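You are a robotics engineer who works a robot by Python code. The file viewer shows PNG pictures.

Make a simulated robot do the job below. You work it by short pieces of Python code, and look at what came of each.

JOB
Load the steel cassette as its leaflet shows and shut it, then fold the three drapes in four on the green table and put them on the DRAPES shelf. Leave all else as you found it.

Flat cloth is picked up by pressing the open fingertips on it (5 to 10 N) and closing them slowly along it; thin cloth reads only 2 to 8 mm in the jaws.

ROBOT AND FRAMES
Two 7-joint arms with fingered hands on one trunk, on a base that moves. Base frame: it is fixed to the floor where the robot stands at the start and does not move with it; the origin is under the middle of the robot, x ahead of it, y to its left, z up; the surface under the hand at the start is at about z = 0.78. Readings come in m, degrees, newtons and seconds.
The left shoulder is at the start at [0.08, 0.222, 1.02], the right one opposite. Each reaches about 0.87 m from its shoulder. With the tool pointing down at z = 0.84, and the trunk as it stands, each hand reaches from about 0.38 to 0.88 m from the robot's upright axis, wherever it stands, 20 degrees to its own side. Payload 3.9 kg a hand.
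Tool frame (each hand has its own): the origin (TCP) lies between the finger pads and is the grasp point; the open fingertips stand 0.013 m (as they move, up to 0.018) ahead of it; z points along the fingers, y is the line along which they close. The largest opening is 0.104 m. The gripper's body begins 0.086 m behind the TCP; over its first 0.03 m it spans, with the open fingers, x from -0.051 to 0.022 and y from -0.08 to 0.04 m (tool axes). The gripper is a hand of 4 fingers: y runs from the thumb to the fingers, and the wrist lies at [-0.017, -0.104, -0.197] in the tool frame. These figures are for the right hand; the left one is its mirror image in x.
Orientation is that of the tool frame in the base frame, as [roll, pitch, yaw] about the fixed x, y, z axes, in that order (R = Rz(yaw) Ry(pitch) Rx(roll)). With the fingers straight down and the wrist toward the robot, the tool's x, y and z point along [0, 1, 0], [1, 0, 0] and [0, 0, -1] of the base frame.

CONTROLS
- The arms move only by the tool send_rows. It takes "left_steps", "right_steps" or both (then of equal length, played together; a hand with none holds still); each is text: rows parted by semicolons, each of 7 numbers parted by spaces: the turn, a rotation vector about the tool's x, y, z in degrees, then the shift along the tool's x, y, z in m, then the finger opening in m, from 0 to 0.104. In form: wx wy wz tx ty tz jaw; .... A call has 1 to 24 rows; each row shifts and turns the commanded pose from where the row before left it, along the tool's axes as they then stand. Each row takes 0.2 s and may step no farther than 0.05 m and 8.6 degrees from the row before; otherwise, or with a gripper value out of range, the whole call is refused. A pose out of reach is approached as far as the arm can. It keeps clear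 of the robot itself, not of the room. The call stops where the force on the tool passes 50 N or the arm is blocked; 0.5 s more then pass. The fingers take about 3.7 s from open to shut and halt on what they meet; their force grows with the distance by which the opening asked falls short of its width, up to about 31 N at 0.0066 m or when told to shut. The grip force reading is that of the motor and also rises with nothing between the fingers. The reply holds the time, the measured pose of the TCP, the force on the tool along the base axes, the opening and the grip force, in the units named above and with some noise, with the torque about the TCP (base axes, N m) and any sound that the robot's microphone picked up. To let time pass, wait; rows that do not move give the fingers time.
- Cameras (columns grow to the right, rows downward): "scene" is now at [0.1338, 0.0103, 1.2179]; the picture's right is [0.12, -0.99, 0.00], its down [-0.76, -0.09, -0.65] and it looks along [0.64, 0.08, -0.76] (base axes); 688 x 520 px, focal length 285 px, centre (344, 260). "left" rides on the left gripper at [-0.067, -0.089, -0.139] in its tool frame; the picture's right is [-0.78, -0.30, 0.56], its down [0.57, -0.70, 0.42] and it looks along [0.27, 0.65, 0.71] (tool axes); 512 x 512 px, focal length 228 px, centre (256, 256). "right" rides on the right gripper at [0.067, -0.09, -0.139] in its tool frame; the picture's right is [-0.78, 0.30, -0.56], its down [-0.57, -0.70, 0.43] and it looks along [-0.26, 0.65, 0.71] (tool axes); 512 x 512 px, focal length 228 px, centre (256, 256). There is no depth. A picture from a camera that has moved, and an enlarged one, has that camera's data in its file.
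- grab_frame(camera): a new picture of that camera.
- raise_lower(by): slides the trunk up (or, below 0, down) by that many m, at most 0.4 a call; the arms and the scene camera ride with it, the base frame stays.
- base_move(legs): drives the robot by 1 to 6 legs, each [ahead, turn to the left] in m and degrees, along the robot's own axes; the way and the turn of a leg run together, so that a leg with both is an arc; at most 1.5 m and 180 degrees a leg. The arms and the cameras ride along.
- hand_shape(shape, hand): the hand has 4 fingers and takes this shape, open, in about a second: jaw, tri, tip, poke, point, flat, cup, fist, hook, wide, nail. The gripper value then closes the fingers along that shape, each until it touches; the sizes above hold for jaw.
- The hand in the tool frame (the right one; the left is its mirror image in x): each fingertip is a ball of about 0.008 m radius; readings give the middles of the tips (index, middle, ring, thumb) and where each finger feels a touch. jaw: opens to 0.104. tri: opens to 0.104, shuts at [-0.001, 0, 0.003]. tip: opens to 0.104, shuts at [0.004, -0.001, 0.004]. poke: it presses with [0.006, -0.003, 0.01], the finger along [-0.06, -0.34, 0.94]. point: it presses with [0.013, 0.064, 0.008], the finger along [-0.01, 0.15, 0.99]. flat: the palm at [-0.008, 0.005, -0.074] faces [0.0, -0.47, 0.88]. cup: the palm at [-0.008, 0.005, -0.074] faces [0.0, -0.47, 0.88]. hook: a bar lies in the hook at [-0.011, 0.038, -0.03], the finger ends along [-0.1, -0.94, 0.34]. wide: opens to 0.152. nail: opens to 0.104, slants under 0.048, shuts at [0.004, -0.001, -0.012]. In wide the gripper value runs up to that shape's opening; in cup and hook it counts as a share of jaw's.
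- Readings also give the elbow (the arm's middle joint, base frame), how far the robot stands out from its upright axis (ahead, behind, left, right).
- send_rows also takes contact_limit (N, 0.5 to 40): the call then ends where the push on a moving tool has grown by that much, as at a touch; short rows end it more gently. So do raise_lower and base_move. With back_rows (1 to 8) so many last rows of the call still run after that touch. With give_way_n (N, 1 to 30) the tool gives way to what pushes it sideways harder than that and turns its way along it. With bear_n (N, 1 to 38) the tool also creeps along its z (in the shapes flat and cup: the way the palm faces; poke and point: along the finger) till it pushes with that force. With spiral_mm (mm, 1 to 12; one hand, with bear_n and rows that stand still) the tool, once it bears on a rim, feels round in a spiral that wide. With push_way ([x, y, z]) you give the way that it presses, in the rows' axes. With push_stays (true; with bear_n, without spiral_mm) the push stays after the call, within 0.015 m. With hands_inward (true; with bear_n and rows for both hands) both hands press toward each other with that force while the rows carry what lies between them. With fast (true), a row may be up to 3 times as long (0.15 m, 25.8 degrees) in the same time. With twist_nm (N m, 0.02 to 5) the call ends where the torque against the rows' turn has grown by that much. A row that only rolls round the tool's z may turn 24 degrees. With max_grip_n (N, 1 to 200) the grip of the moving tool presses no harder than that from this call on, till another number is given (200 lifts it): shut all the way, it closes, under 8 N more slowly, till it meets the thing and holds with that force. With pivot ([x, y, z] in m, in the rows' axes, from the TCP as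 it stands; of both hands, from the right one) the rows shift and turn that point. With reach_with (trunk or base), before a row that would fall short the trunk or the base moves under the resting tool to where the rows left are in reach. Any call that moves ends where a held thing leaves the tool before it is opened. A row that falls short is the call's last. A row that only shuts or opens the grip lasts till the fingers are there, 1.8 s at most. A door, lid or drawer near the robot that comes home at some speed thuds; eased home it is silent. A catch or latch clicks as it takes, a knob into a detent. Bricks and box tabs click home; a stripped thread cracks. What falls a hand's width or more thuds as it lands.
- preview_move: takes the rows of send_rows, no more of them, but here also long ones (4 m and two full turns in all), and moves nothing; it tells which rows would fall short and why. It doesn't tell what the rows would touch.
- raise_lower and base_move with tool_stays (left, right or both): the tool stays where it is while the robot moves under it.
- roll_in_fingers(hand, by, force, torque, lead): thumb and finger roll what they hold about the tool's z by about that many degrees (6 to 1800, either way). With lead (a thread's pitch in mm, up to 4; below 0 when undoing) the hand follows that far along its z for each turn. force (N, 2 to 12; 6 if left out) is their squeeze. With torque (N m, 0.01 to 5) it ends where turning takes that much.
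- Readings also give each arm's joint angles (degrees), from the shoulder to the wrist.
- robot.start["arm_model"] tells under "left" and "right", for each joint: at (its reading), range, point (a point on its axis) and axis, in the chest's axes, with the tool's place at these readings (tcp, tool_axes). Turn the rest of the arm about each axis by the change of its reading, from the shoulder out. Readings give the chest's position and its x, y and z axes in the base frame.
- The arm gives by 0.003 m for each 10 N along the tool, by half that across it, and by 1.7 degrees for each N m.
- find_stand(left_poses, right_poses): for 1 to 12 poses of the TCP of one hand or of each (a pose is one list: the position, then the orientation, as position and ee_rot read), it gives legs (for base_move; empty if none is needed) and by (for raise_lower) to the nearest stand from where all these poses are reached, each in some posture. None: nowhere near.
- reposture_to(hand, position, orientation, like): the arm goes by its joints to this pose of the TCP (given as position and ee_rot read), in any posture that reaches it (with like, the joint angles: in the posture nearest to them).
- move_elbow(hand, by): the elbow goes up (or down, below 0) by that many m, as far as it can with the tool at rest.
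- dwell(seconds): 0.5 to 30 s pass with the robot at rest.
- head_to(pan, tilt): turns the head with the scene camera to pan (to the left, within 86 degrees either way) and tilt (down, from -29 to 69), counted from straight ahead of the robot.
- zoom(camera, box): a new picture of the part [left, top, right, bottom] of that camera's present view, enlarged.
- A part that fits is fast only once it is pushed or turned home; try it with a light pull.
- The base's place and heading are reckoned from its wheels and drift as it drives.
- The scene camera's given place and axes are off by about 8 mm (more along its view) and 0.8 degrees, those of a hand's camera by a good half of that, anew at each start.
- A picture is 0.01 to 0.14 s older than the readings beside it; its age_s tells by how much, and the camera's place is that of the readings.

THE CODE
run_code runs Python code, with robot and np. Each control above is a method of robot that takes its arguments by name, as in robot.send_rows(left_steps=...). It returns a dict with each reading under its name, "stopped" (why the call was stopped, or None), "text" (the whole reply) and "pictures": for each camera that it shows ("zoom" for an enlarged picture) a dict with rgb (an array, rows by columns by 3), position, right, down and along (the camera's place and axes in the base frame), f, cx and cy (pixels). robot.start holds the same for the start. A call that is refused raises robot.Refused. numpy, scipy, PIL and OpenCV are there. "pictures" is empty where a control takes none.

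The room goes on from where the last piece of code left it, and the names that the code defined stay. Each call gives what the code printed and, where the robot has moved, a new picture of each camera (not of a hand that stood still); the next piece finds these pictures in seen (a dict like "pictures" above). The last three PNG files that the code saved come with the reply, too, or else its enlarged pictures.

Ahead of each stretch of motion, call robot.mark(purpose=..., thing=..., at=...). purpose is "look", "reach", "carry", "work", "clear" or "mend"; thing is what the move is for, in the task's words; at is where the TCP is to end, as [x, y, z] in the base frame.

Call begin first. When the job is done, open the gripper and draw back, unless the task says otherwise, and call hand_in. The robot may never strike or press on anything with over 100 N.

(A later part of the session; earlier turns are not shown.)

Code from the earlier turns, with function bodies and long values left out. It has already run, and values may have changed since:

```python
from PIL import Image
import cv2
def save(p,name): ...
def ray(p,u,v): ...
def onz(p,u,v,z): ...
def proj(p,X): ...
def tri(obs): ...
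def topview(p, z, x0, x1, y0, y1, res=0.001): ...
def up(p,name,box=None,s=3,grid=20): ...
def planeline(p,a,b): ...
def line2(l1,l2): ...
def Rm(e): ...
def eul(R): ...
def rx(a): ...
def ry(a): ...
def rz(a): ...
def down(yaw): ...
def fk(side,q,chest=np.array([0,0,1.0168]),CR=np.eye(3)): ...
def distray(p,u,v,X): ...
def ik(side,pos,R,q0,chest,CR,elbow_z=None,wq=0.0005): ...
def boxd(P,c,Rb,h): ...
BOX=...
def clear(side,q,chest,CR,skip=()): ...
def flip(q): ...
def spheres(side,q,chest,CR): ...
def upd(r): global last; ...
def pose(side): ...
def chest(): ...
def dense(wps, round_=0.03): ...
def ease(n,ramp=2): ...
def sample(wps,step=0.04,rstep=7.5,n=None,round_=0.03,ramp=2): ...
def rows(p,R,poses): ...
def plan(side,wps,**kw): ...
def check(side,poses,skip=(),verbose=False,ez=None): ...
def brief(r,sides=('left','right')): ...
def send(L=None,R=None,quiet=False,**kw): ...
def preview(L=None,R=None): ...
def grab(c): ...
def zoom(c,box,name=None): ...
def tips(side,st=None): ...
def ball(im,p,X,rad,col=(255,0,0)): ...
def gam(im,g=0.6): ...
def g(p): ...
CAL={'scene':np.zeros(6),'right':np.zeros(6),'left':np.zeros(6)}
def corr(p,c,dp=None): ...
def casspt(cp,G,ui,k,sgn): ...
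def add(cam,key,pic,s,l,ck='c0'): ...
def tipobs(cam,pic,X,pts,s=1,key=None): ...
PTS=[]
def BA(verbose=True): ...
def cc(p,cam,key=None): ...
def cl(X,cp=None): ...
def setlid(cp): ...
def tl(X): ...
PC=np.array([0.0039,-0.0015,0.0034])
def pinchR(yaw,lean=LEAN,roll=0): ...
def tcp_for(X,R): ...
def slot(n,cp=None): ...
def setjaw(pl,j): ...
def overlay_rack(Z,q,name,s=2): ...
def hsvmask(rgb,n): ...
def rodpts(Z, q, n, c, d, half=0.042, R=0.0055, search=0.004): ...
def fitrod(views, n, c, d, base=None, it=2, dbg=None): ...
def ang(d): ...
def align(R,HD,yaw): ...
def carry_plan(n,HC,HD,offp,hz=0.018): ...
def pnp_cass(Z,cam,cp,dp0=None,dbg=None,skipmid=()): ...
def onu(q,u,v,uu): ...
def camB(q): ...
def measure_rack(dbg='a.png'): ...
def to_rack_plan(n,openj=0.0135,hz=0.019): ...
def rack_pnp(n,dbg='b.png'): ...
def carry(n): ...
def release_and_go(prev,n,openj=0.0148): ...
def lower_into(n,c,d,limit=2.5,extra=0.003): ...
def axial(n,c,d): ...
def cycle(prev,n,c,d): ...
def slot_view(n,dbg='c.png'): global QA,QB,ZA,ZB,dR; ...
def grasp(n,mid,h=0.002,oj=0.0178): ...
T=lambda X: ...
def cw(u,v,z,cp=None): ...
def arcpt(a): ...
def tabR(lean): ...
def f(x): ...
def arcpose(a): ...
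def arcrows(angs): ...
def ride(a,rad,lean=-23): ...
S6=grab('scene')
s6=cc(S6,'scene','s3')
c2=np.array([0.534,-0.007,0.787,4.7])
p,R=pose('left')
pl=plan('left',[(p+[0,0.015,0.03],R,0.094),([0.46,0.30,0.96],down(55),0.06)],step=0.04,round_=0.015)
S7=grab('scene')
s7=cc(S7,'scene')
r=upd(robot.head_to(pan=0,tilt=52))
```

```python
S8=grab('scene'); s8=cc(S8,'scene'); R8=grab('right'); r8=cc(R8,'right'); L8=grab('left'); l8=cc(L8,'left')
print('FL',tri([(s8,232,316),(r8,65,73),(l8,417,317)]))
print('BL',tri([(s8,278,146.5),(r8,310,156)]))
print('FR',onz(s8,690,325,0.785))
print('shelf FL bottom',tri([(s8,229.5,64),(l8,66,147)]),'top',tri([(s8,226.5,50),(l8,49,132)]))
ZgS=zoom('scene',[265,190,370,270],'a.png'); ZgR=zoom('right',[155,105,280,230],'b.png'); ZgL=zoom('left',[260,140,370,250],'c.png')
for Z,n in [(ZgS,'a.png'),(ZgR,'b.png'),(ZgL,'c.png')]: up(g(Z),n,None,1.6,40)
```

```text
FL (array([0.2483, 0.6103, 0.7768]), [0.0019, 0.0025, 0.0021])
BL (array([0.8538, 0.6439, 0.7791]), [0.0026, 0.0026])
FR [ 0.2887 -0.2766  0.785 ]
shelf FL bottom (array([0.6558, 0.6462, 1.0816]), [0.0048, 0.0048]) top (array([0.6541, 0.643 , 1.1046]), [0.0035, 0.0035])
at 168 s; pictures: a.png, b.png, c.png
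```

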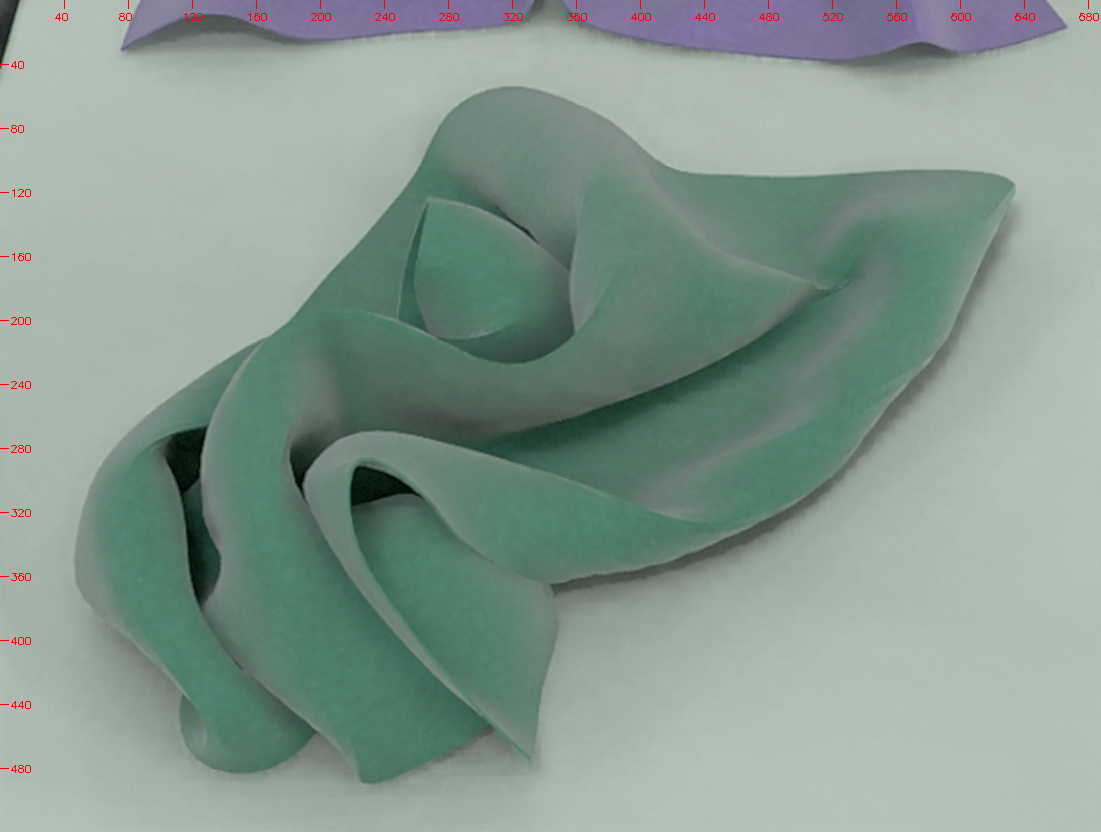

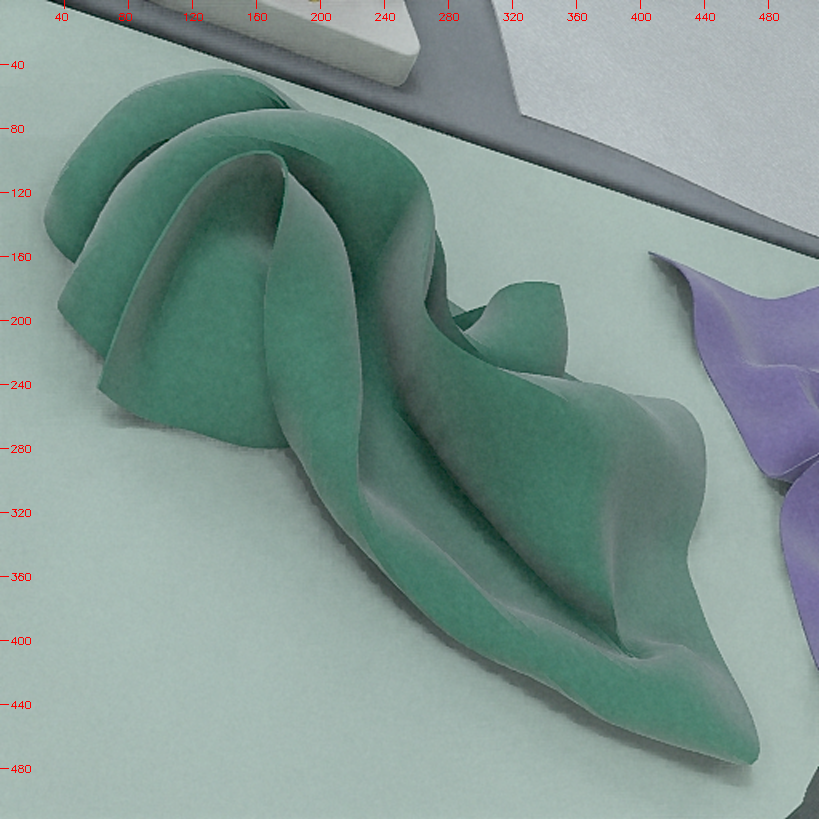

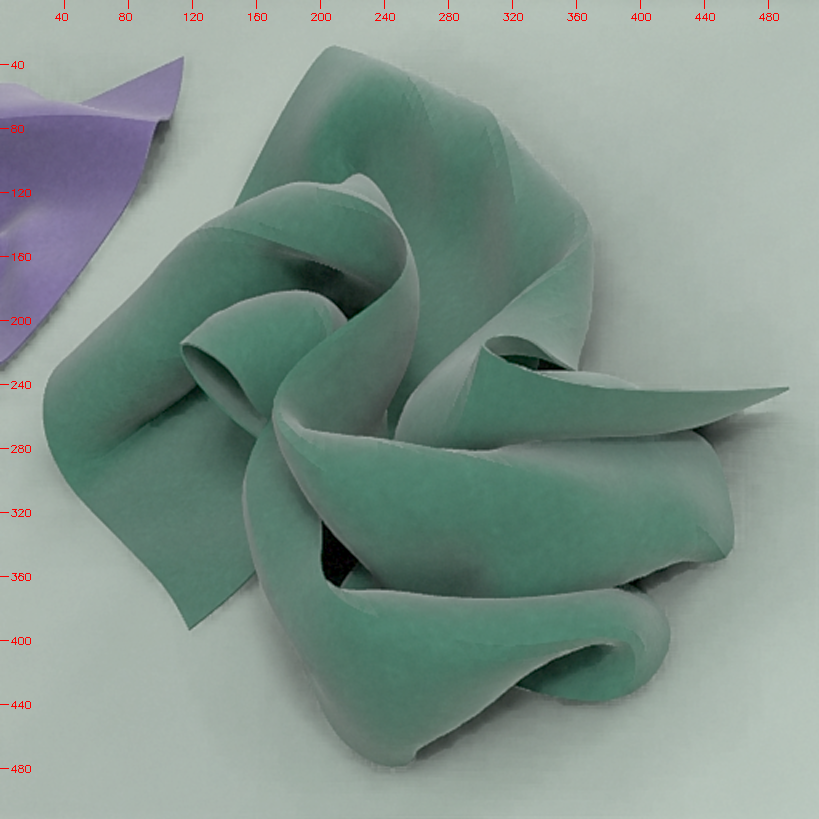

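```python
gs,gr,gl=cc(ZgS,'scene'),cc(ZgR,'right'),cc(ZgL,'left')
Bc,e=tri([(gs,331,473),(gr,61,242),(gl,493,242)]); print('B',Bc,e)
print('loop',tri([(gs,268,125),(gr,349,178),(gl,113,215)]))
print('purple NL',tri([(gs,76,31),(gr,406,157)]),'purple NR',tri([(gs,666,17),(gl,114,36)]))
def curve3(qa,A,qb,B):
    B=np.array(B,float); t=np.r_[0,np.cumsum(np.linalg.norm(np.diff(B,axis=0),axis=1))]; tt=np.linspace(0,t[-1],150); Bd=np.stack([np.interp(tt,t,B[:,k]) for k in (0,1)],1)
    out=[]
    for a in A:
        res=[tri([(qa,*a),(qb,*b)]) for b in Bd]; dist=[distray(qa,*a,X) for X,_ in res]; i=int(np.argmin(dist)); out.append(res[i][0]); 
    return np.array(out)
e1=curve3(gr,[(70,215),(82,187),(97,158),(116,130),(140,106)],gs,[(331,473),(305,450),(275,422),(250,392),(232,358),(220,322),(222,295)]); print(e1)
e2=curve3(gr,[(85,257),(110,267),(140,276),(170,280)],gs,[(331,473),(335,450),(340,420),(347,395),(346,370)]); print(e2)
Cc=onz(gl,118,393,0.785); print('C',Cc,onz(gl,100,360,0.785),onz(gl,50,305,0.787),onz(gl,158,358,0.785))
tv=topview(s8,0.785,0.22,0.92,0.0,0.72,0.0008); 
def tvpt(X,x1=0.92,y1=0.72,res=0.0008): return (int((y1-X[1])/res),int((x1-X[0])/res))
for X in [Bc,Cc]+list(e1)+list(e2): cv2.circle(tv,tvpt(X),3,(255,0,0),-1)
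Image.fromarray(tv).save('a.png')
```

```text
B [0.3791 0.458  0.7902] [0.0026, 0.0011, 0.0017]
loop (array([0.5039, 0.4944, 0.8325]), [0.0021, 0.001, 0.0017])
purple NL (array([0.6037, 0.5939, 0.7876]), [0.0002, 0.0002]) purple NR (array([0.6371, 0.3484, 0.7776]), [0.0028, 0.0028])
[[0.3784 0.4607 0.8026]
 [0.3825 0.4696 0.8098]
 [0.3872 0.4782 0.818 ]
 [0.3929 0.4853 0.8276]
 [0.3999 0.4902 0.8375]]
[[0.3892 0.4579 0.7854]
 [0.4007 0.4584 0.7825]
 [0.4144 0.4584 0.7811]
 [0.4275 0.4581 0.7829]]
C [0.494  0.5474 0.785 ] [0.5124 0.5351 0.785 ] [0.5549 0.5159 0.787 ] [0.4851 0.528  0.785 ]
at 168 s; pictures: a.png
```

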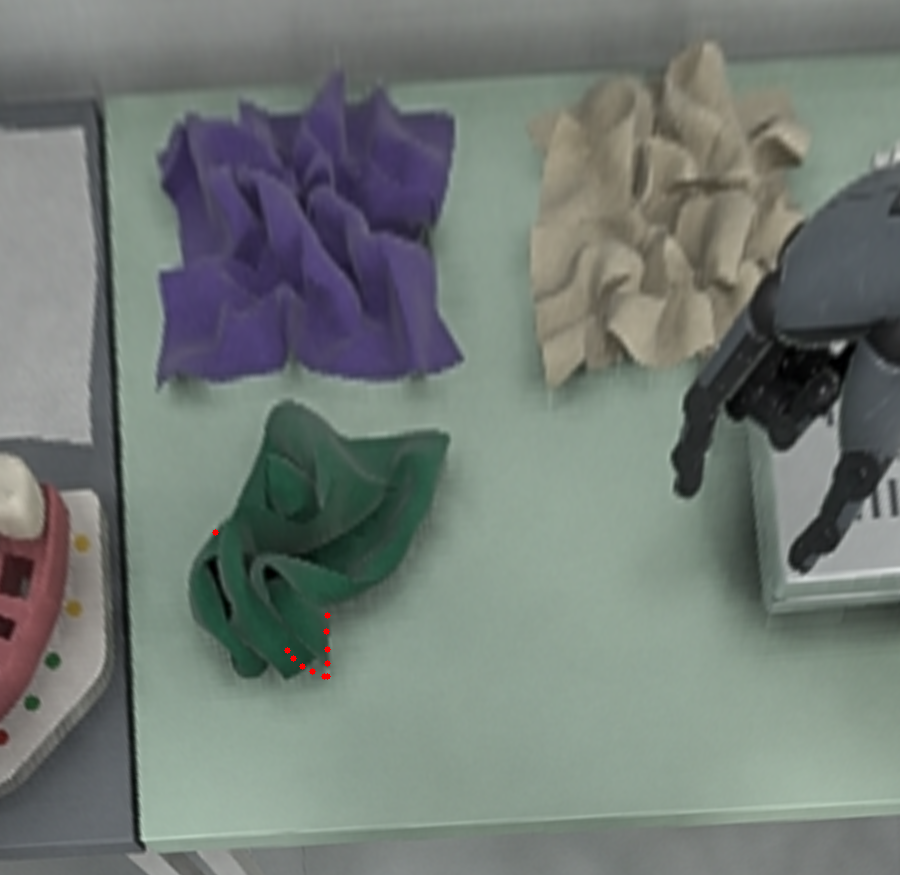

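```python
Z1=zoom('scene',[95,195,265,325]); Z2=zoom('right',[55,0,225,170]); Z3=zoom('left',[190,250,440,500])
up(Z1,'a.png',None,1.5,40); up(Z2,'b.png',None,1.8,40); up(Z3,'c.png',None,1.8,40)
```

```text
at 168 s; pictures: a.png, b.png, c.png
```

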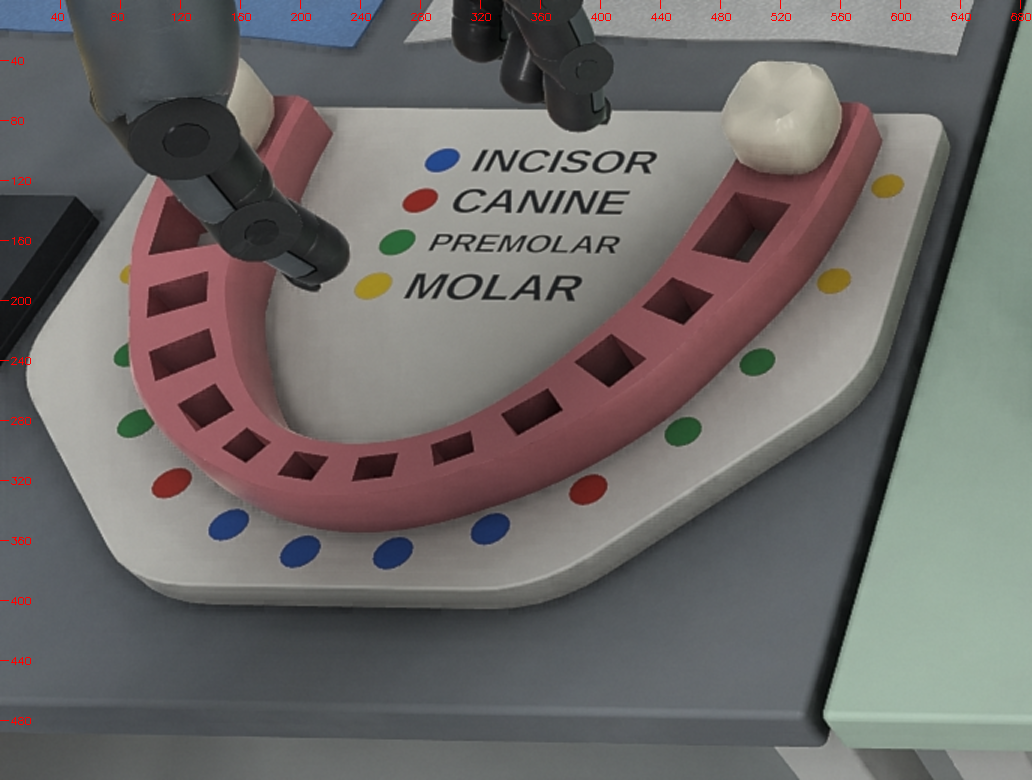

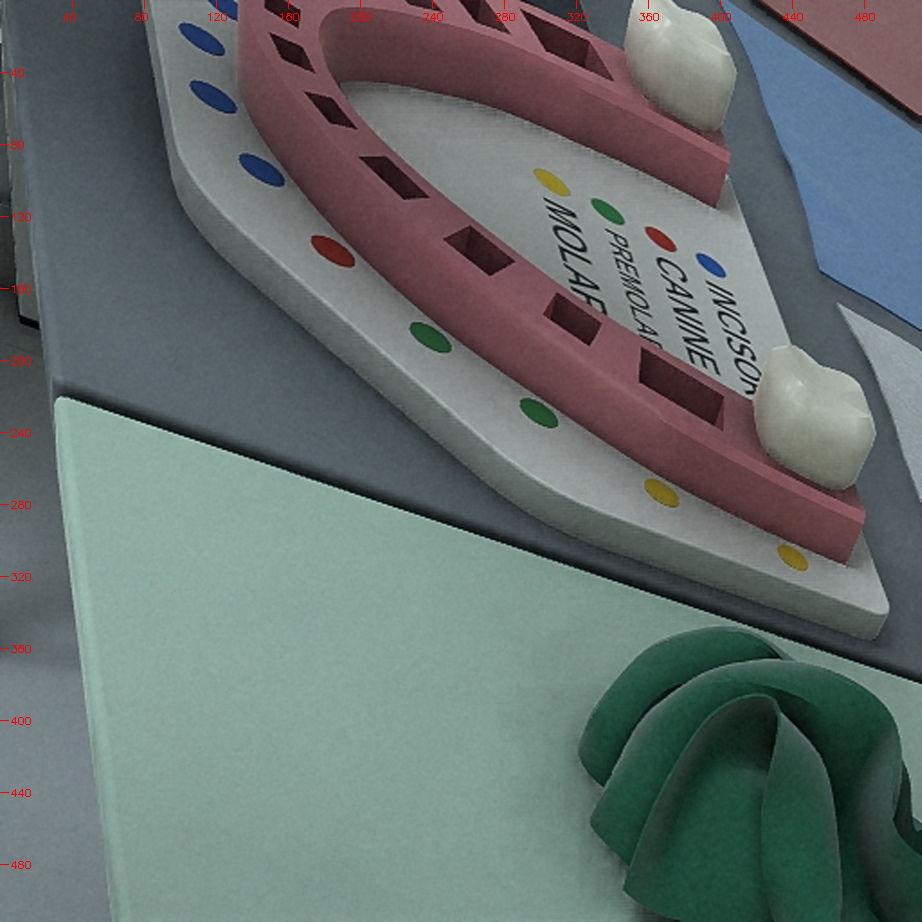

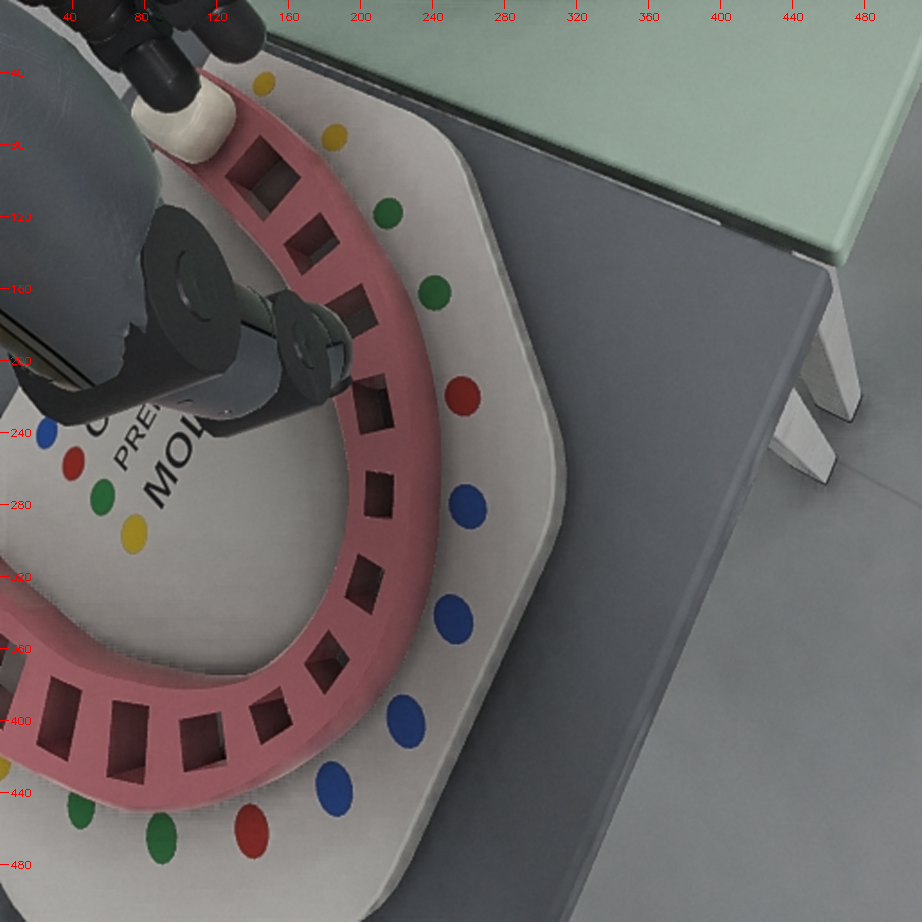

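```python
def P3(s=None,r=None,l=None,Zs=Z1,Zr=Z2,Zl=Z3,ks=(1.5,1.8,1.8)):
    o=[]
    if s: o.append(('scene','s8',Zs,s[0]/ks[0],s[1]/ks[0]))
    if r: o.append(('right','r8',Zr,r[0]/ks[1],r[1]/ks[1]))
    if l: o.append(('left','l8',Zl,l[0]/ks[2],l[1]/ks[2]))
    return o
NEW=[P3((887.5,186),(792.5,557.5),(264,84)),P3((757.5,362),(538.5,412.5),(388,213)),P3((588,489.5),(333,251),(462.5,396.5)),P3((393,553),(213,97),(453.5,619.5)),P3((442,160),(711,264.5),(47,433)),P3((373,286),(552,182),(134,534)),P3((171.5,483),None,(252,831)),P3((829,714),(60,400),(836,249)),
 P3((331,473),(61,242),(493,242),ZgS,ZgR,ZgL,(1,1,1)),P3((268,125),(349,178),(113,215),ZgS,ZgR,ZgL,(1,1,1)),P3((76,31),(406,157),None,ZgS,ZgR,ZgL,(1,1,1)),P3((666,17),None,(114,36),ZgS,ZgR,ZgL,(1,1,1))]
PTS_old=list(PTS); PTS[:]=PTS_old[::2]+NEW
import io,contextlib
buf=io.StringIO()
with contextlib.redirect_stdout(buf): C,D,G2,CP2=BA()
print('\n'.join(buf.getvalue().split('\n')[-18:]))
```

```text
('pt', array([ 0.6773, -0.1549,  0.8017]), array([-0.1,  0. ,  0.1,  0. , -0.1,  0.2]))
('pt', array([ 0.6856, -0.1818,  0.8017]), array([-0.1, -0.4, -0.7, -0.2]))
('pt', array([0.4768, 0.65  , 0.7952]), array([-0. ,  0.2,  0.1, -0. , -0. , -0. ]))
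('pt', array([0.3846, 0.6728, 0.7953]), array([ 0.2, -0.1,  0.2, -0.1,  0.2,  0.2]))
('pt', array([0.3247, 0.7141, 0.7949]), array([ 0.3, -0.1,  0. , -0.1,  0.1,  0.3]))
('pt', array([0.2945, 0.7714, 0.7949]), array([ 0.1,  0. ,  0.2, -0. ,  0.1,  0.2]))
('pt', array([0.4789, 0.8374, 0.7961]), array([-0.2,  0.1, -0.1,  0.1, -0.1, -0.2]))
('pt', array([0.4114, 0.8345, 0.7957]), array([-0.1, -0.3,  0. ,  0.1,  0.2,  0.1]))
('pt', array([0.3176, 0.8638, 0.795 ]), array([ 0.1, -0.1,  0. ,  0.1]))
('pt', array([0.2517, 0.6098, 0.7788]), array([-0.4,  0.7,  0.2, -0. , -0.4, -0.5]))
('pt', array([0.3805, 0.457 , 0.7915]), array([ 0.4,  0.3,  0.1, -0.3, -0.2,  0.1]))
('pt', array([0.5063, 0.4933, 0.8325]), array([-0.4, -0.6, -0.1,  0.3,  0.4, -0. ]))
('pt', array([0.6109, 0.5964, 0.7828]), array([ 0. , -0.4, -0.2,  0.1]))
('pt', array([0.6379, 0.3478, 0.7804]), array([ 0. ,  0.5, -0.4, -0.2]))
{'scene': array([ 0.0052,  0.0004, -0.007 , -0.0153, -0.0096, -0.005 ]), 'right': array([-0.0025,  0.0058, -0.0012,  0.0039, -0.0076, -0.0115]), 'left': array([-0.0005,  0.0025, -0.0041,  0.0049,  0.0038, -0.0094])} 
 {'l0': array([-0.0005, -0.0012,  0.0006, -0.0005, -0.0001,  0.0032]), 'l1': array([-0.0024, -0.003 ,  0.0011, -0.0001, -0.0013,  0.0023]), 'l8': array([-0.0001, -0.001 , -0.    , -0.0051, -0.0029,  0.0053]), 'r0': array([ 0.001 ,  0.0018,  0.0003,  0.0019, -0.0007, -0.0058]), 'r2': array([ 0.0011,  0.0009, -0.001 ,  0.0024,  0.0034, -0.0059]), 'r5': array([-0.0005,  0.0012, -0.0007,  0.0012,  0.0004, -0.0015]), 'r8': array([ 0.002 ,  0.0014, -0.0007,  0.0004,  0.0024, -0.0067]), 's0': array([ 0.    ,  0.0003, -0.    ,  0.0012, -0.    ,  0.001 ]), 's3': array([ 0.0003,  0.0003, -0.    ,  0.0002, -0.0001,  0.0023]), 's8': array([-0.0002, -0.    ,  0.0001,  0.0007,  0.0003, -0.0003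])} 
G [ 0.0281  0.0105 -0.0805 -0.0505 -0.0233  0.0235  0.0509  0.0805] rad [0.0079 0.008 ] {'c0': array([0.5288, 0.0173, 0.7869, 4.5913]), 'c1': array([0.49  , 0.1627, 0.7869, 4.6017])}
at 168 s; pictures: none, as the robot has not moved
```

```python
CAL.update(C); ZT=0.780
gs,gr,gl=cc(ZgS,'scene','s8'),cc(ZgR,'right','r8'),cc(ZgL,'left','l8'); s8=cc(S8,'scene','s8')
print('fold2 tip',tri([(gs,228,488),(gr,36,190),(gl,456,345)]))
print('fold2 front',curve3(gs,[(250,482),(275,470),(300,457)],gl,[(456,345),(458,320),(452,295),(440,275),(425,268)]))
print('e1',curve3(gs,[(318,461),(305,450),(275,422),(250,392),(232,358)],gl,[(493,242),(450,244),(400,242),(370,235),(340,232),(320,225),(303,217)]))
print('e2',curve3(gr,[(72,250),(85,257),(110,267),(140,276),(170,280)],gs,[(331,473),(335,450),(340,420),(347,395),(346,370)]))
print('C',[onz(gl,*uv,0.781) for uv in [(118,393),(100,360),(75,332),(50,305),(140,376),(158,358)]])
print('loop base',onz(gl,165,272,0.79),'fold3 left',tri([(gs,50,350),(gl,240,478)]))
TFL=onz(s8,232,316,ZT); TBL=onz(s8,278,146.5,ZT); print(TFL,TBL,onz(s8,688,324,ZT),onz(s8,500,146.5,ZT))
print('cass',onz(s8,472,250,0.811),onz(s8,587,246,0.811))
r=robot.zoom(camera='left',box=[325,175,375,225]); Image.fromarray(gam(r['pictures']['zoom']['rgb'])).save('a.png')
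r=robot.zoom(camera='scene',box=[278,238,328,276]); Image.fromarray(gam(r['pictures']['zoom']['rgb'])).save('b.png')
```

```text
fold2 tip (array([0.3786, 0.4932, 0.782 ]), [0.0004, 0.0002, 0.0002])
fold2 front [[0.3809 0.486  0.7834]
 [0.386  0.478  0.7842]
 [0.393  0.4704 0.7829]]
e1 [[0.3818 0.4613 0.7964]
 [0.3825 0.4654 0.8013]
 [0.3852 0.4748 0.8124]
 [0.3895 0.4827 0.8223]
 [0.3958 0.4885 0.8317]]
e2 [[0.3861 0.4578 0.7876]
 [0.3923 0.4583 0.7849]
 [0.4038 0.4588 0.7817]
 [0.4174 0.4585 0.7806]
 [0.431  0.459  0.7812]]
C [array([0.5014, 0.5432, 0.781 ]), array([0.5204, 0.5307, 0.781 ]), array([0.5428, 0.5206, 0.781 ]), array([0.5666, 0.5101, 0.781 ]), array([0.4959, 0.5333, 0.781 ]), array([0.4925, 0.5234, 0.781 ])]
loop base [0.5064 0.4885 0.79  ] fold3 left (array([0.4249, 0.565 , 0.7909]), [0.0033, 0.0033])
[0.2473 0.6082 0.78  ] [0.8504 0.6426 0.78  ] [ 0.2894 -0.2799  0.78  ] [ 0.8938 -0.0776  0.78  ]
cass [0.4234 0.1152 0.811 ] [ 0.4513 -0.1403  0.811 ]
at 168 s; pictures: a.png, b.png
```

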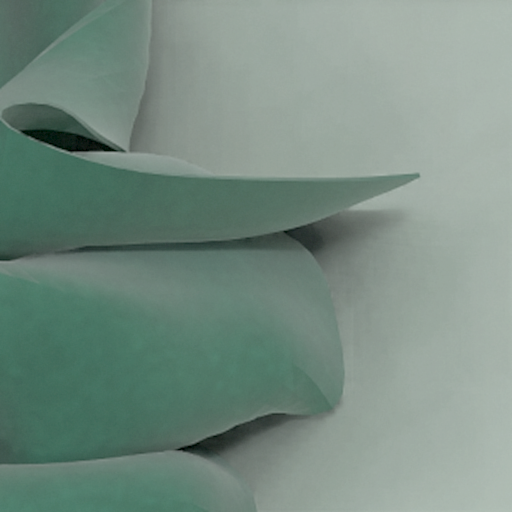

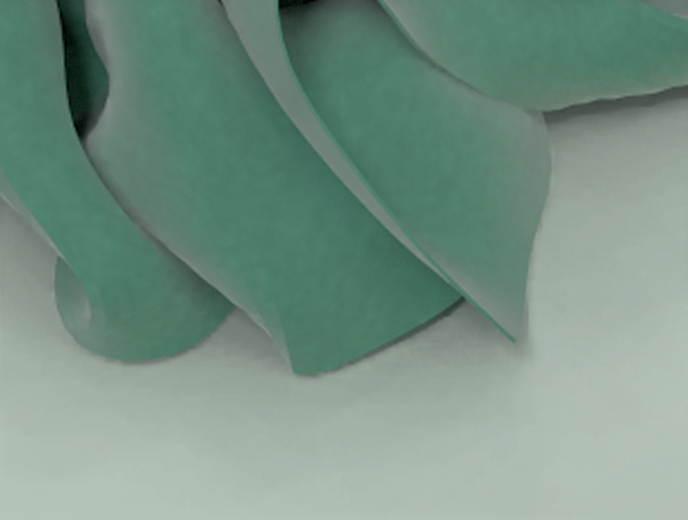

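```python
TY=3.0; RT=rz(TY); T0=np.array([0.249,0.609,ZT])   # front left corner of the green table
def tw(a,b,z=0): return T0+RT@np.array([a,-b,z])     # a: depth from front edge, b: from left edge to the right
def wt(X): 
    v=RT.T@(np.array(X)-T0); return np.array([v[0],-v[1],v[2]])
BOX.clear()
BOX['table']=(tw(0.3,0.0,-0.02),RT,np.array([0.3,0.9,0.02]))
BOX['shelf']=(tw(0.385+0.11,0.45,0.32),RT,np.array([0.115,0.46,0.016]))
BOX['shelf2']=(tw(0.385+0.11,-0.35,0.32),RT,np.array([0.115,0.32,0.016]))
BOX['wall']=(tw(0.71,0,0.3),RT,np.array([0.1,2,1]))
BOX['cass']=(np.array([0.531,-0.007,0.797]),rz(5.5),np.array([0.094,0.126,0.017]))
BOX['model']=(np.array([0.39,0.78,0.80]),RT,np.array([0.13,0.14,0.045]))
BOX['leaflet']=(tw(0.5,0.68,0.47),RT,np.array([0.1,0.21,0.14]))
print(wt([0.4234,0.1152,0.811]),wt(Bc),wt(Cc))
Bp=np.array([0.3926,0.4684,0.798]); RB=pinchR(18,-25); aB=np.array([np.cos(np.radians(18)),np.sin(np.radians(18)),0])
offR=-D['r8'][:3]+[0,0,0.001]; offL=-D['l8'][:3]
dC=np.array([0.26,-0.966,0]); Cp=np.array([0.5014,0.5432,ZT])+dC*0.016; RC=down(15)
n=14
plR=setjaw(plan('right',[(Bp-aB*0.045+[0,-0.01,0.06]-RB@PC+offR,RB),(Bp-aB*0.035+[0,0,0.004]-RB@PC+offR,RB)],n=n),0.022)
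plL=setjaw(plan('left',[(Cp+[-0.01,0.015,0.085]+offL,RC),(Cp+[0,0,0.05]+offL,RC)],n=n),0.034)
check('right',plR);check('left',plL);preview(L=plL,R=plR)
```

```text
[0.1483 0.5023 0.031 ] [0.1221 0.1576 0.0102] [0.2414 0.0744 0.005 ]
end q [ 33.  38. -54. 124.  43. -53. -21.] {'table': (0.046, 'hand', 13), 'shelf': (0.242, 'hand', 0), 'shelf2': (0.355, 'hand', 10), 'wall': (0.458, 'hand', 0), 'cass': (0.166, 'hand', 0), 'model': (0.134, 'hand', 13), 'leaflet': (0.272, 'hand', 0)}
end q [ 47.  39. -31.  85.  82. -79. -42.] {'table': (0.064, 'hand', 13), 'shelf': (0.094, 'wrist', 11), 'shelf2': (0.094, 'wrist', 11), 'wall': (0.305, 'hand', 13), 'cass': (0.362, 'hand', 13), 'model': (0.084, 'hand', 6), 'leaflet': (0.402, 'hand', 12)}
every row is in reach
left fingertips at the last pose, as now bent (base frame): [[0.505, 0.489, 0.826], [0.525, 0.496, 0.826], [0.547, 0.501, 0.83], [0.495, 0.565, 0.827]]
right fingertips at the last pose, as now bent (base frame): [[0.35, 0.495, 0.806], [0.352, 0.446, 0.854], [0.367, 0.441, 0.868], [0.364, 0.42, 0.8]]
at 168 s; pictures: scene
```

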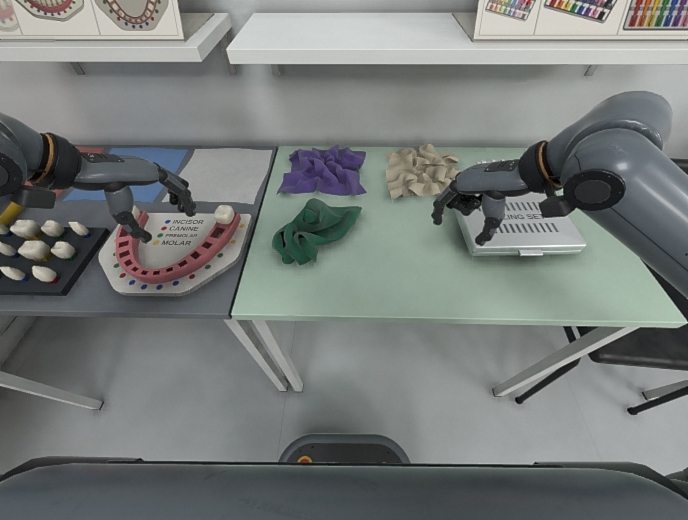

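```python
robot.mark(purpose='reach',thing='green drape',at=list(Cp))
upd(robot.hand_shape(shape='tri',hand='left'))
plL=setjaw(plan('left',[(Cp+[-0.015,0.04,0.09]+offL,RC),(Cp-dC*0.014+[0,0,0.04]+offL,RC)],n=n),0.034)
r=send(L=plL,R=plR); print(r['left_fingertips'],r['right_fingertips'])
ZL=zoom('left',[170,210,370,410]); ZR=zoom('right',[150,200,350,400])
def show(Z,cam,name,pts=(),side=None,dp=None,s=1.6,gm=0.6):
    q=corr(Z,CAL[cam],dp); im=gam(Z['rgb'],gm)
    if side:
        for X in tips(side): ball(im,q,X,0.008)
    for X in pts:
        u=proj(q,X); cv2.circle(im,(int(u[0]),int(u[1])),2,(255,255,0),-1)
    up(dict(rgb=im),name,None,s,40); return q
qL=show(ZL,'left','a.png',[np.array([0.5014,0.5432,0.781])+offL],'left'); qR=show(ZR,'right','b.png',[np.array([0.3805,0.457,0.7915])+offR,Bp+offR],'right')
```

```text
t=172.7 stop=None
 left p=[0.5015, 0.5424, 0.8205] rot=[-180.0, 0.0, 15.2] F=[0.0, 0.3, 0.0] M=[-0.05, 0.0, -0.03] open=0.0337 grip=0.1 q=[45.2, 41.2, -30.9, 85.7, 83.0, -78.2, -43.4] elbow=[0.1561, 0.751, 0.9681]
 right p=[0.359, 0.457, 0.808] rot=[170.2, 23.1, -179.6] F=[0.0, 0.7, -0.5] M=[-0.04, -0.01, -0.03] open=0.0236 grip=0.0 q=[33.6, 38.9, -54.5, 123.6, 43.5, -52.2, -20.6] elbow=[0.155, 0.0101, 0.9131]
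  | left joints allow a turn about the tool's z of: [70.0, -140.0]
  | right joints allow a turn about the tool's z of: [90.0, -230.0]
[[-0.0087, 0.0248, 0.0034], [0.0104, 0.025, 0.004], [0.0301, -0.0073, -0.0539], [-0.0005, -0.0264, 0.0032]] [[0.0082, 0.0177, 0.0041], [-0.0113, -0.004, -0.0449], [-0.0302, -0.0067, -0.0539], [-0.0006, -0.0202, 0.0032]]
at 173 s; pictures: scene, right, left, a.png, b.png
```

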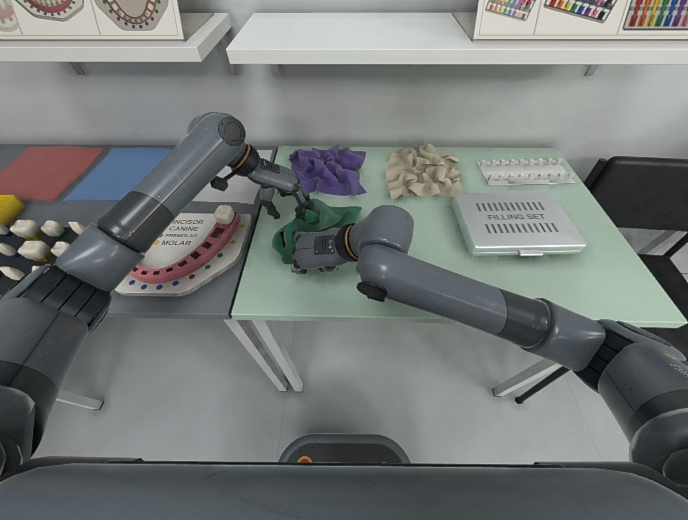

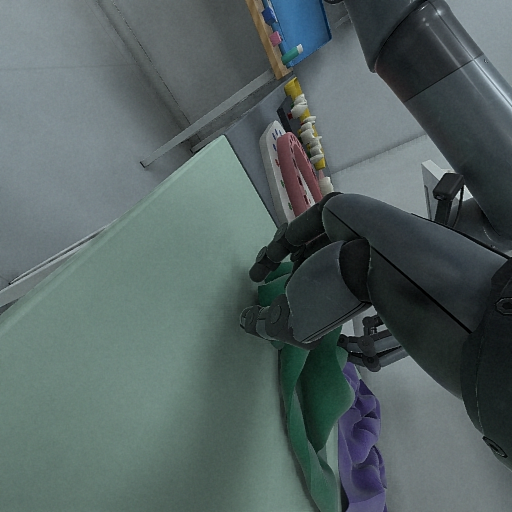

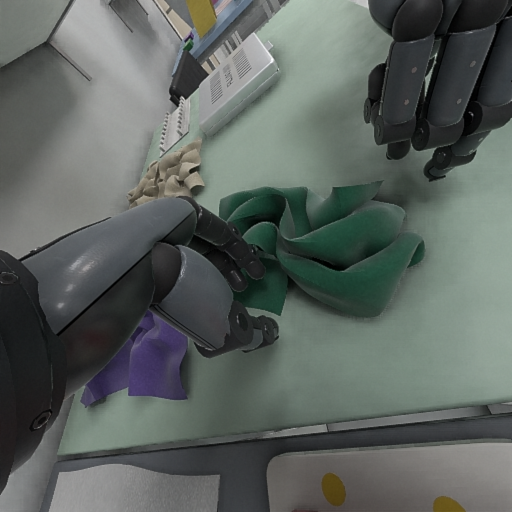

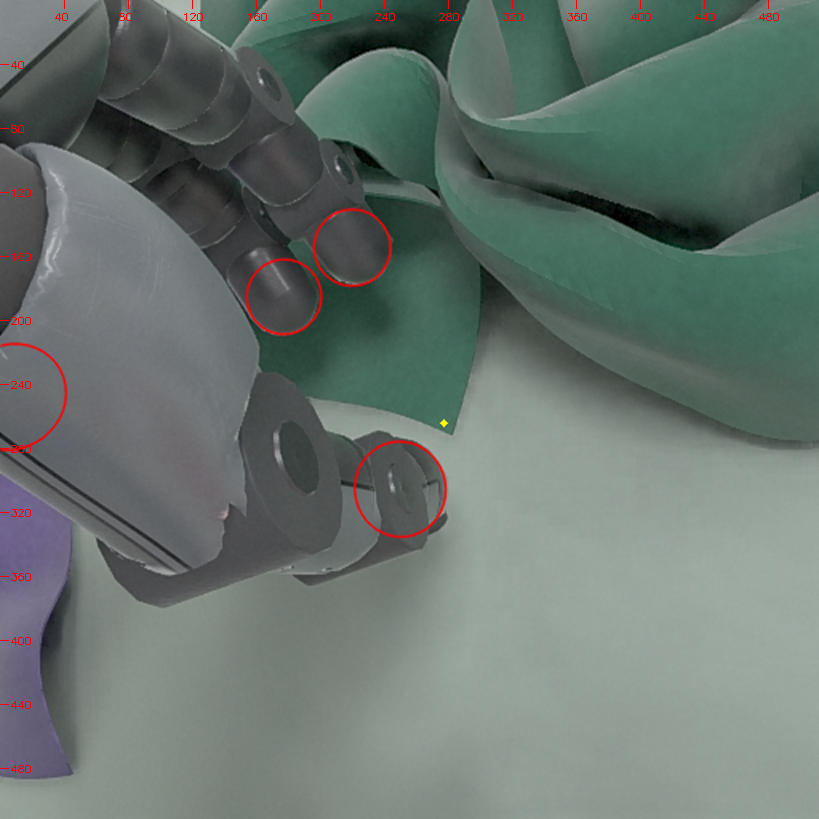

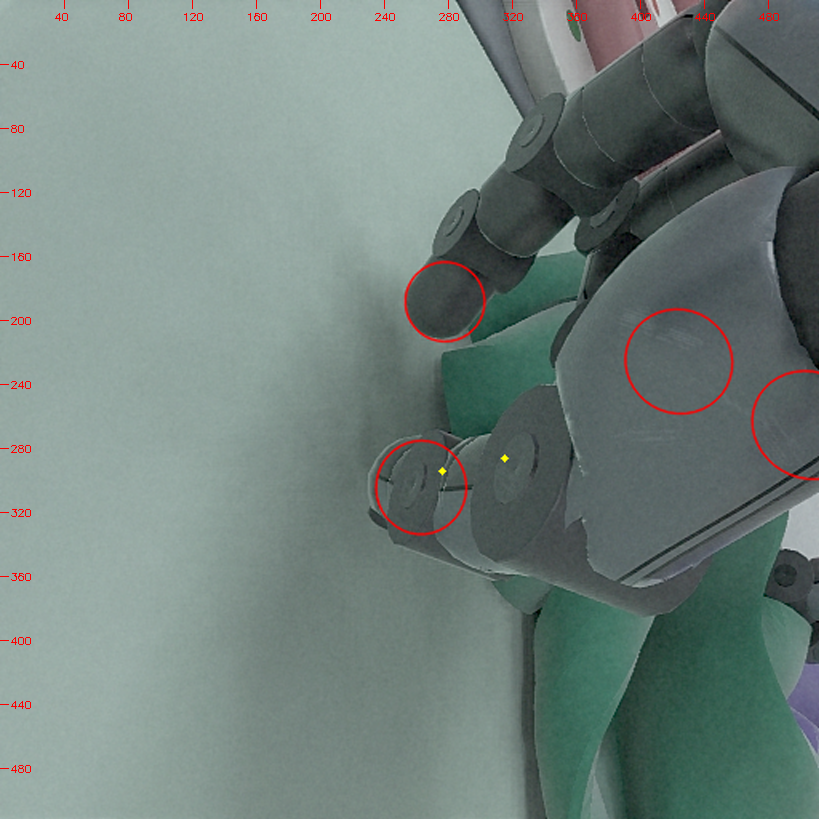

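```python
Cl=onz(qL,283,271,0.781); print(Cl)
plR=setjaw(plan('right',[(Bp-RB@PC+offR,RB)],n=4,ramp=1),0.022)
tl_=Cl+dC*0.015; tl_[2]=0.797
plL=setjaw(plan('left',[(tl_+[0,0.002,0.012],RC),(tl_,RC)],n=4,ramp=1),0.034)
r=send(L=plL,R=plR)
ZL=zoom('left',[320,110,470,260]); qL=show(ZL,'left','a.png',[Bp])
ZL2=zoom('left',[170,210,370,410]); show(ZL2,'left','b.png');
```

```text
[0.4999 0.5471 0.781 ]
t=174.0 stop=None
 left p=[0.5038, 0.533, 0.7968] rot=[180.0, 0.0, 14.7] F=[0.1, 0.2, -0.2] M=[-0.04, 0.0, -0.01] open=0.0337 grip=0.0 q=[44.7, 39.1, -32.4, 83.5, 81.7, -76.3, -45.0] elbow=[0.158, 0.743, 0.96]
 right p=[0.3937, 0.4682, 0.8055] rot=[170.3, 23.5, -179.5] F=[0.2, 0.6, -0.2] M=[-0.04, 0.02, -0.02] open=0.0236 grip=0.0 q=[37.9, 36.3, -54.5, 116.3, 47.4, -50.5, -23.8] elbow=[0.1732, 0.0269, 0.9187]
  | left joints allow a turn about the tool's z of: [60.0, -110.0]
  | right joints allow a turn about the tool's z of: [80.0, -220.0]
at 174 s; pictures: scene, right, left, a.png, b.png
```

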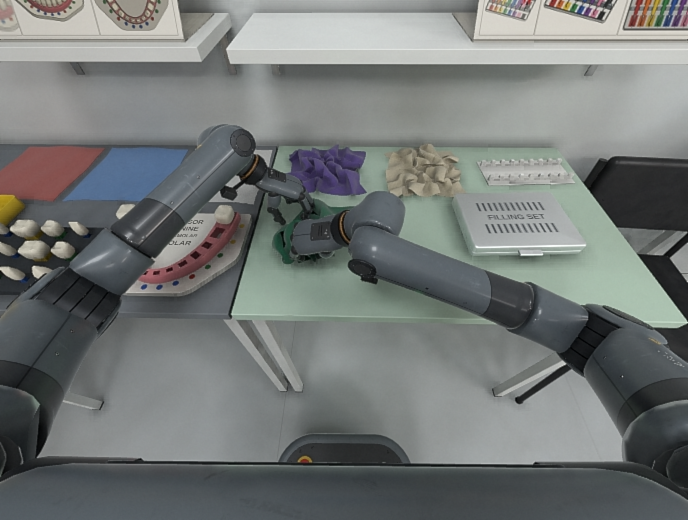

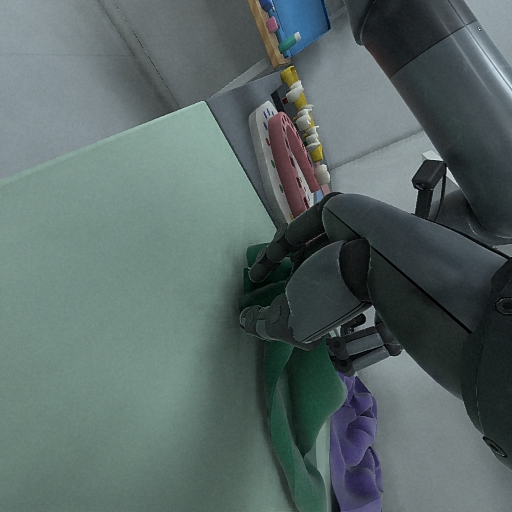

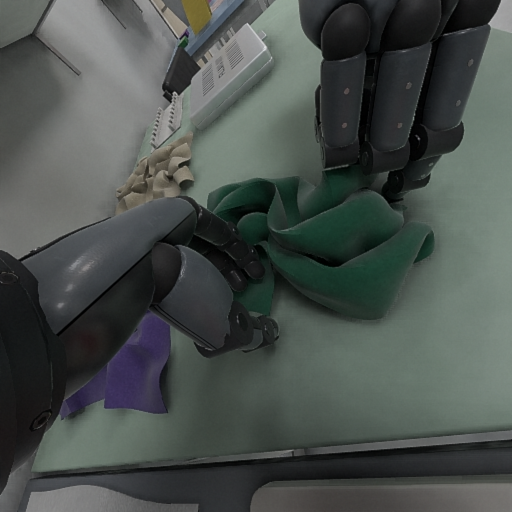

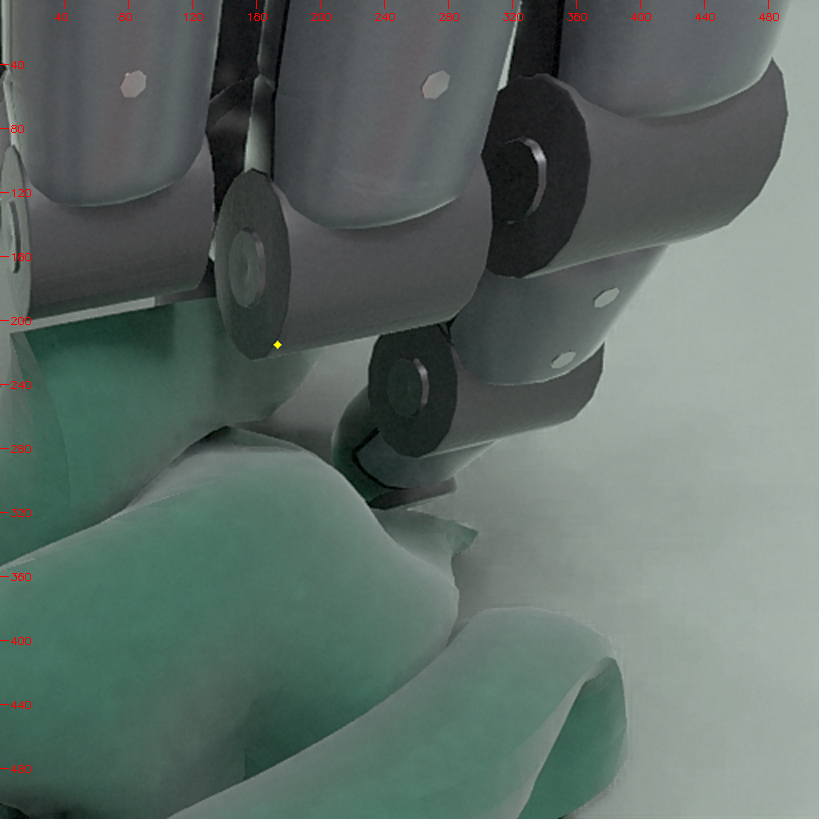

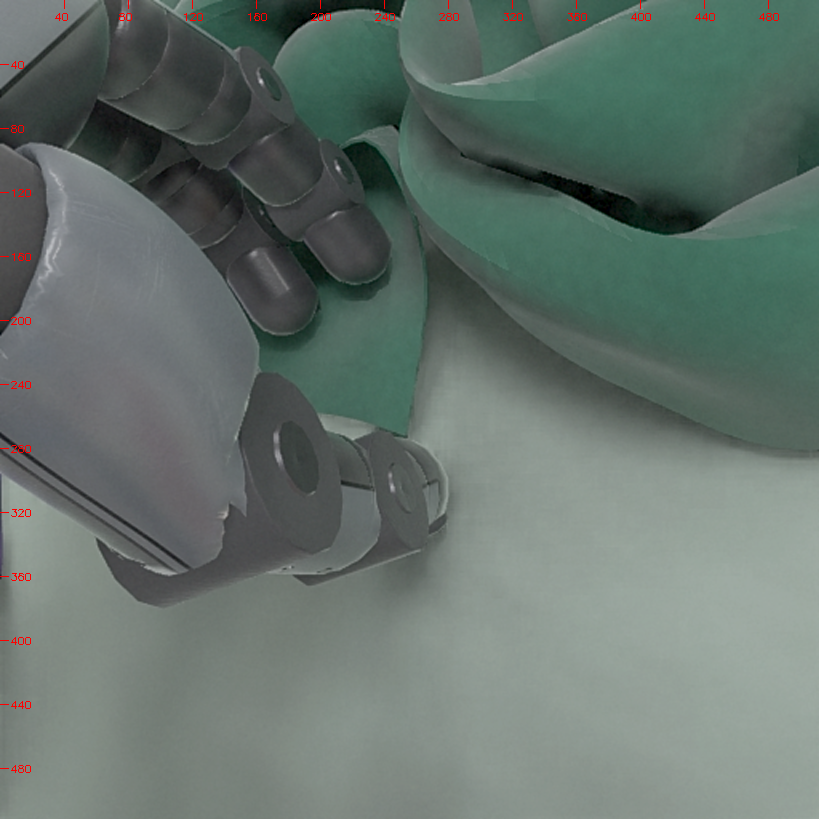

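```python
ZR=zoom('right',[215,225,335,345]); show(ZR,'right','a.png',gm=0.45,s=2)
Z=zoom('scene',[275,225,345,278]); show(Z,'scene','b.png',gm=0.5)
ZL=zoom('left',[345,150,425,230]); show(ZL,'left','c.png',gm=0.45);
```

```text
at 174 s; pictures: a.png, b.png, c.png
```

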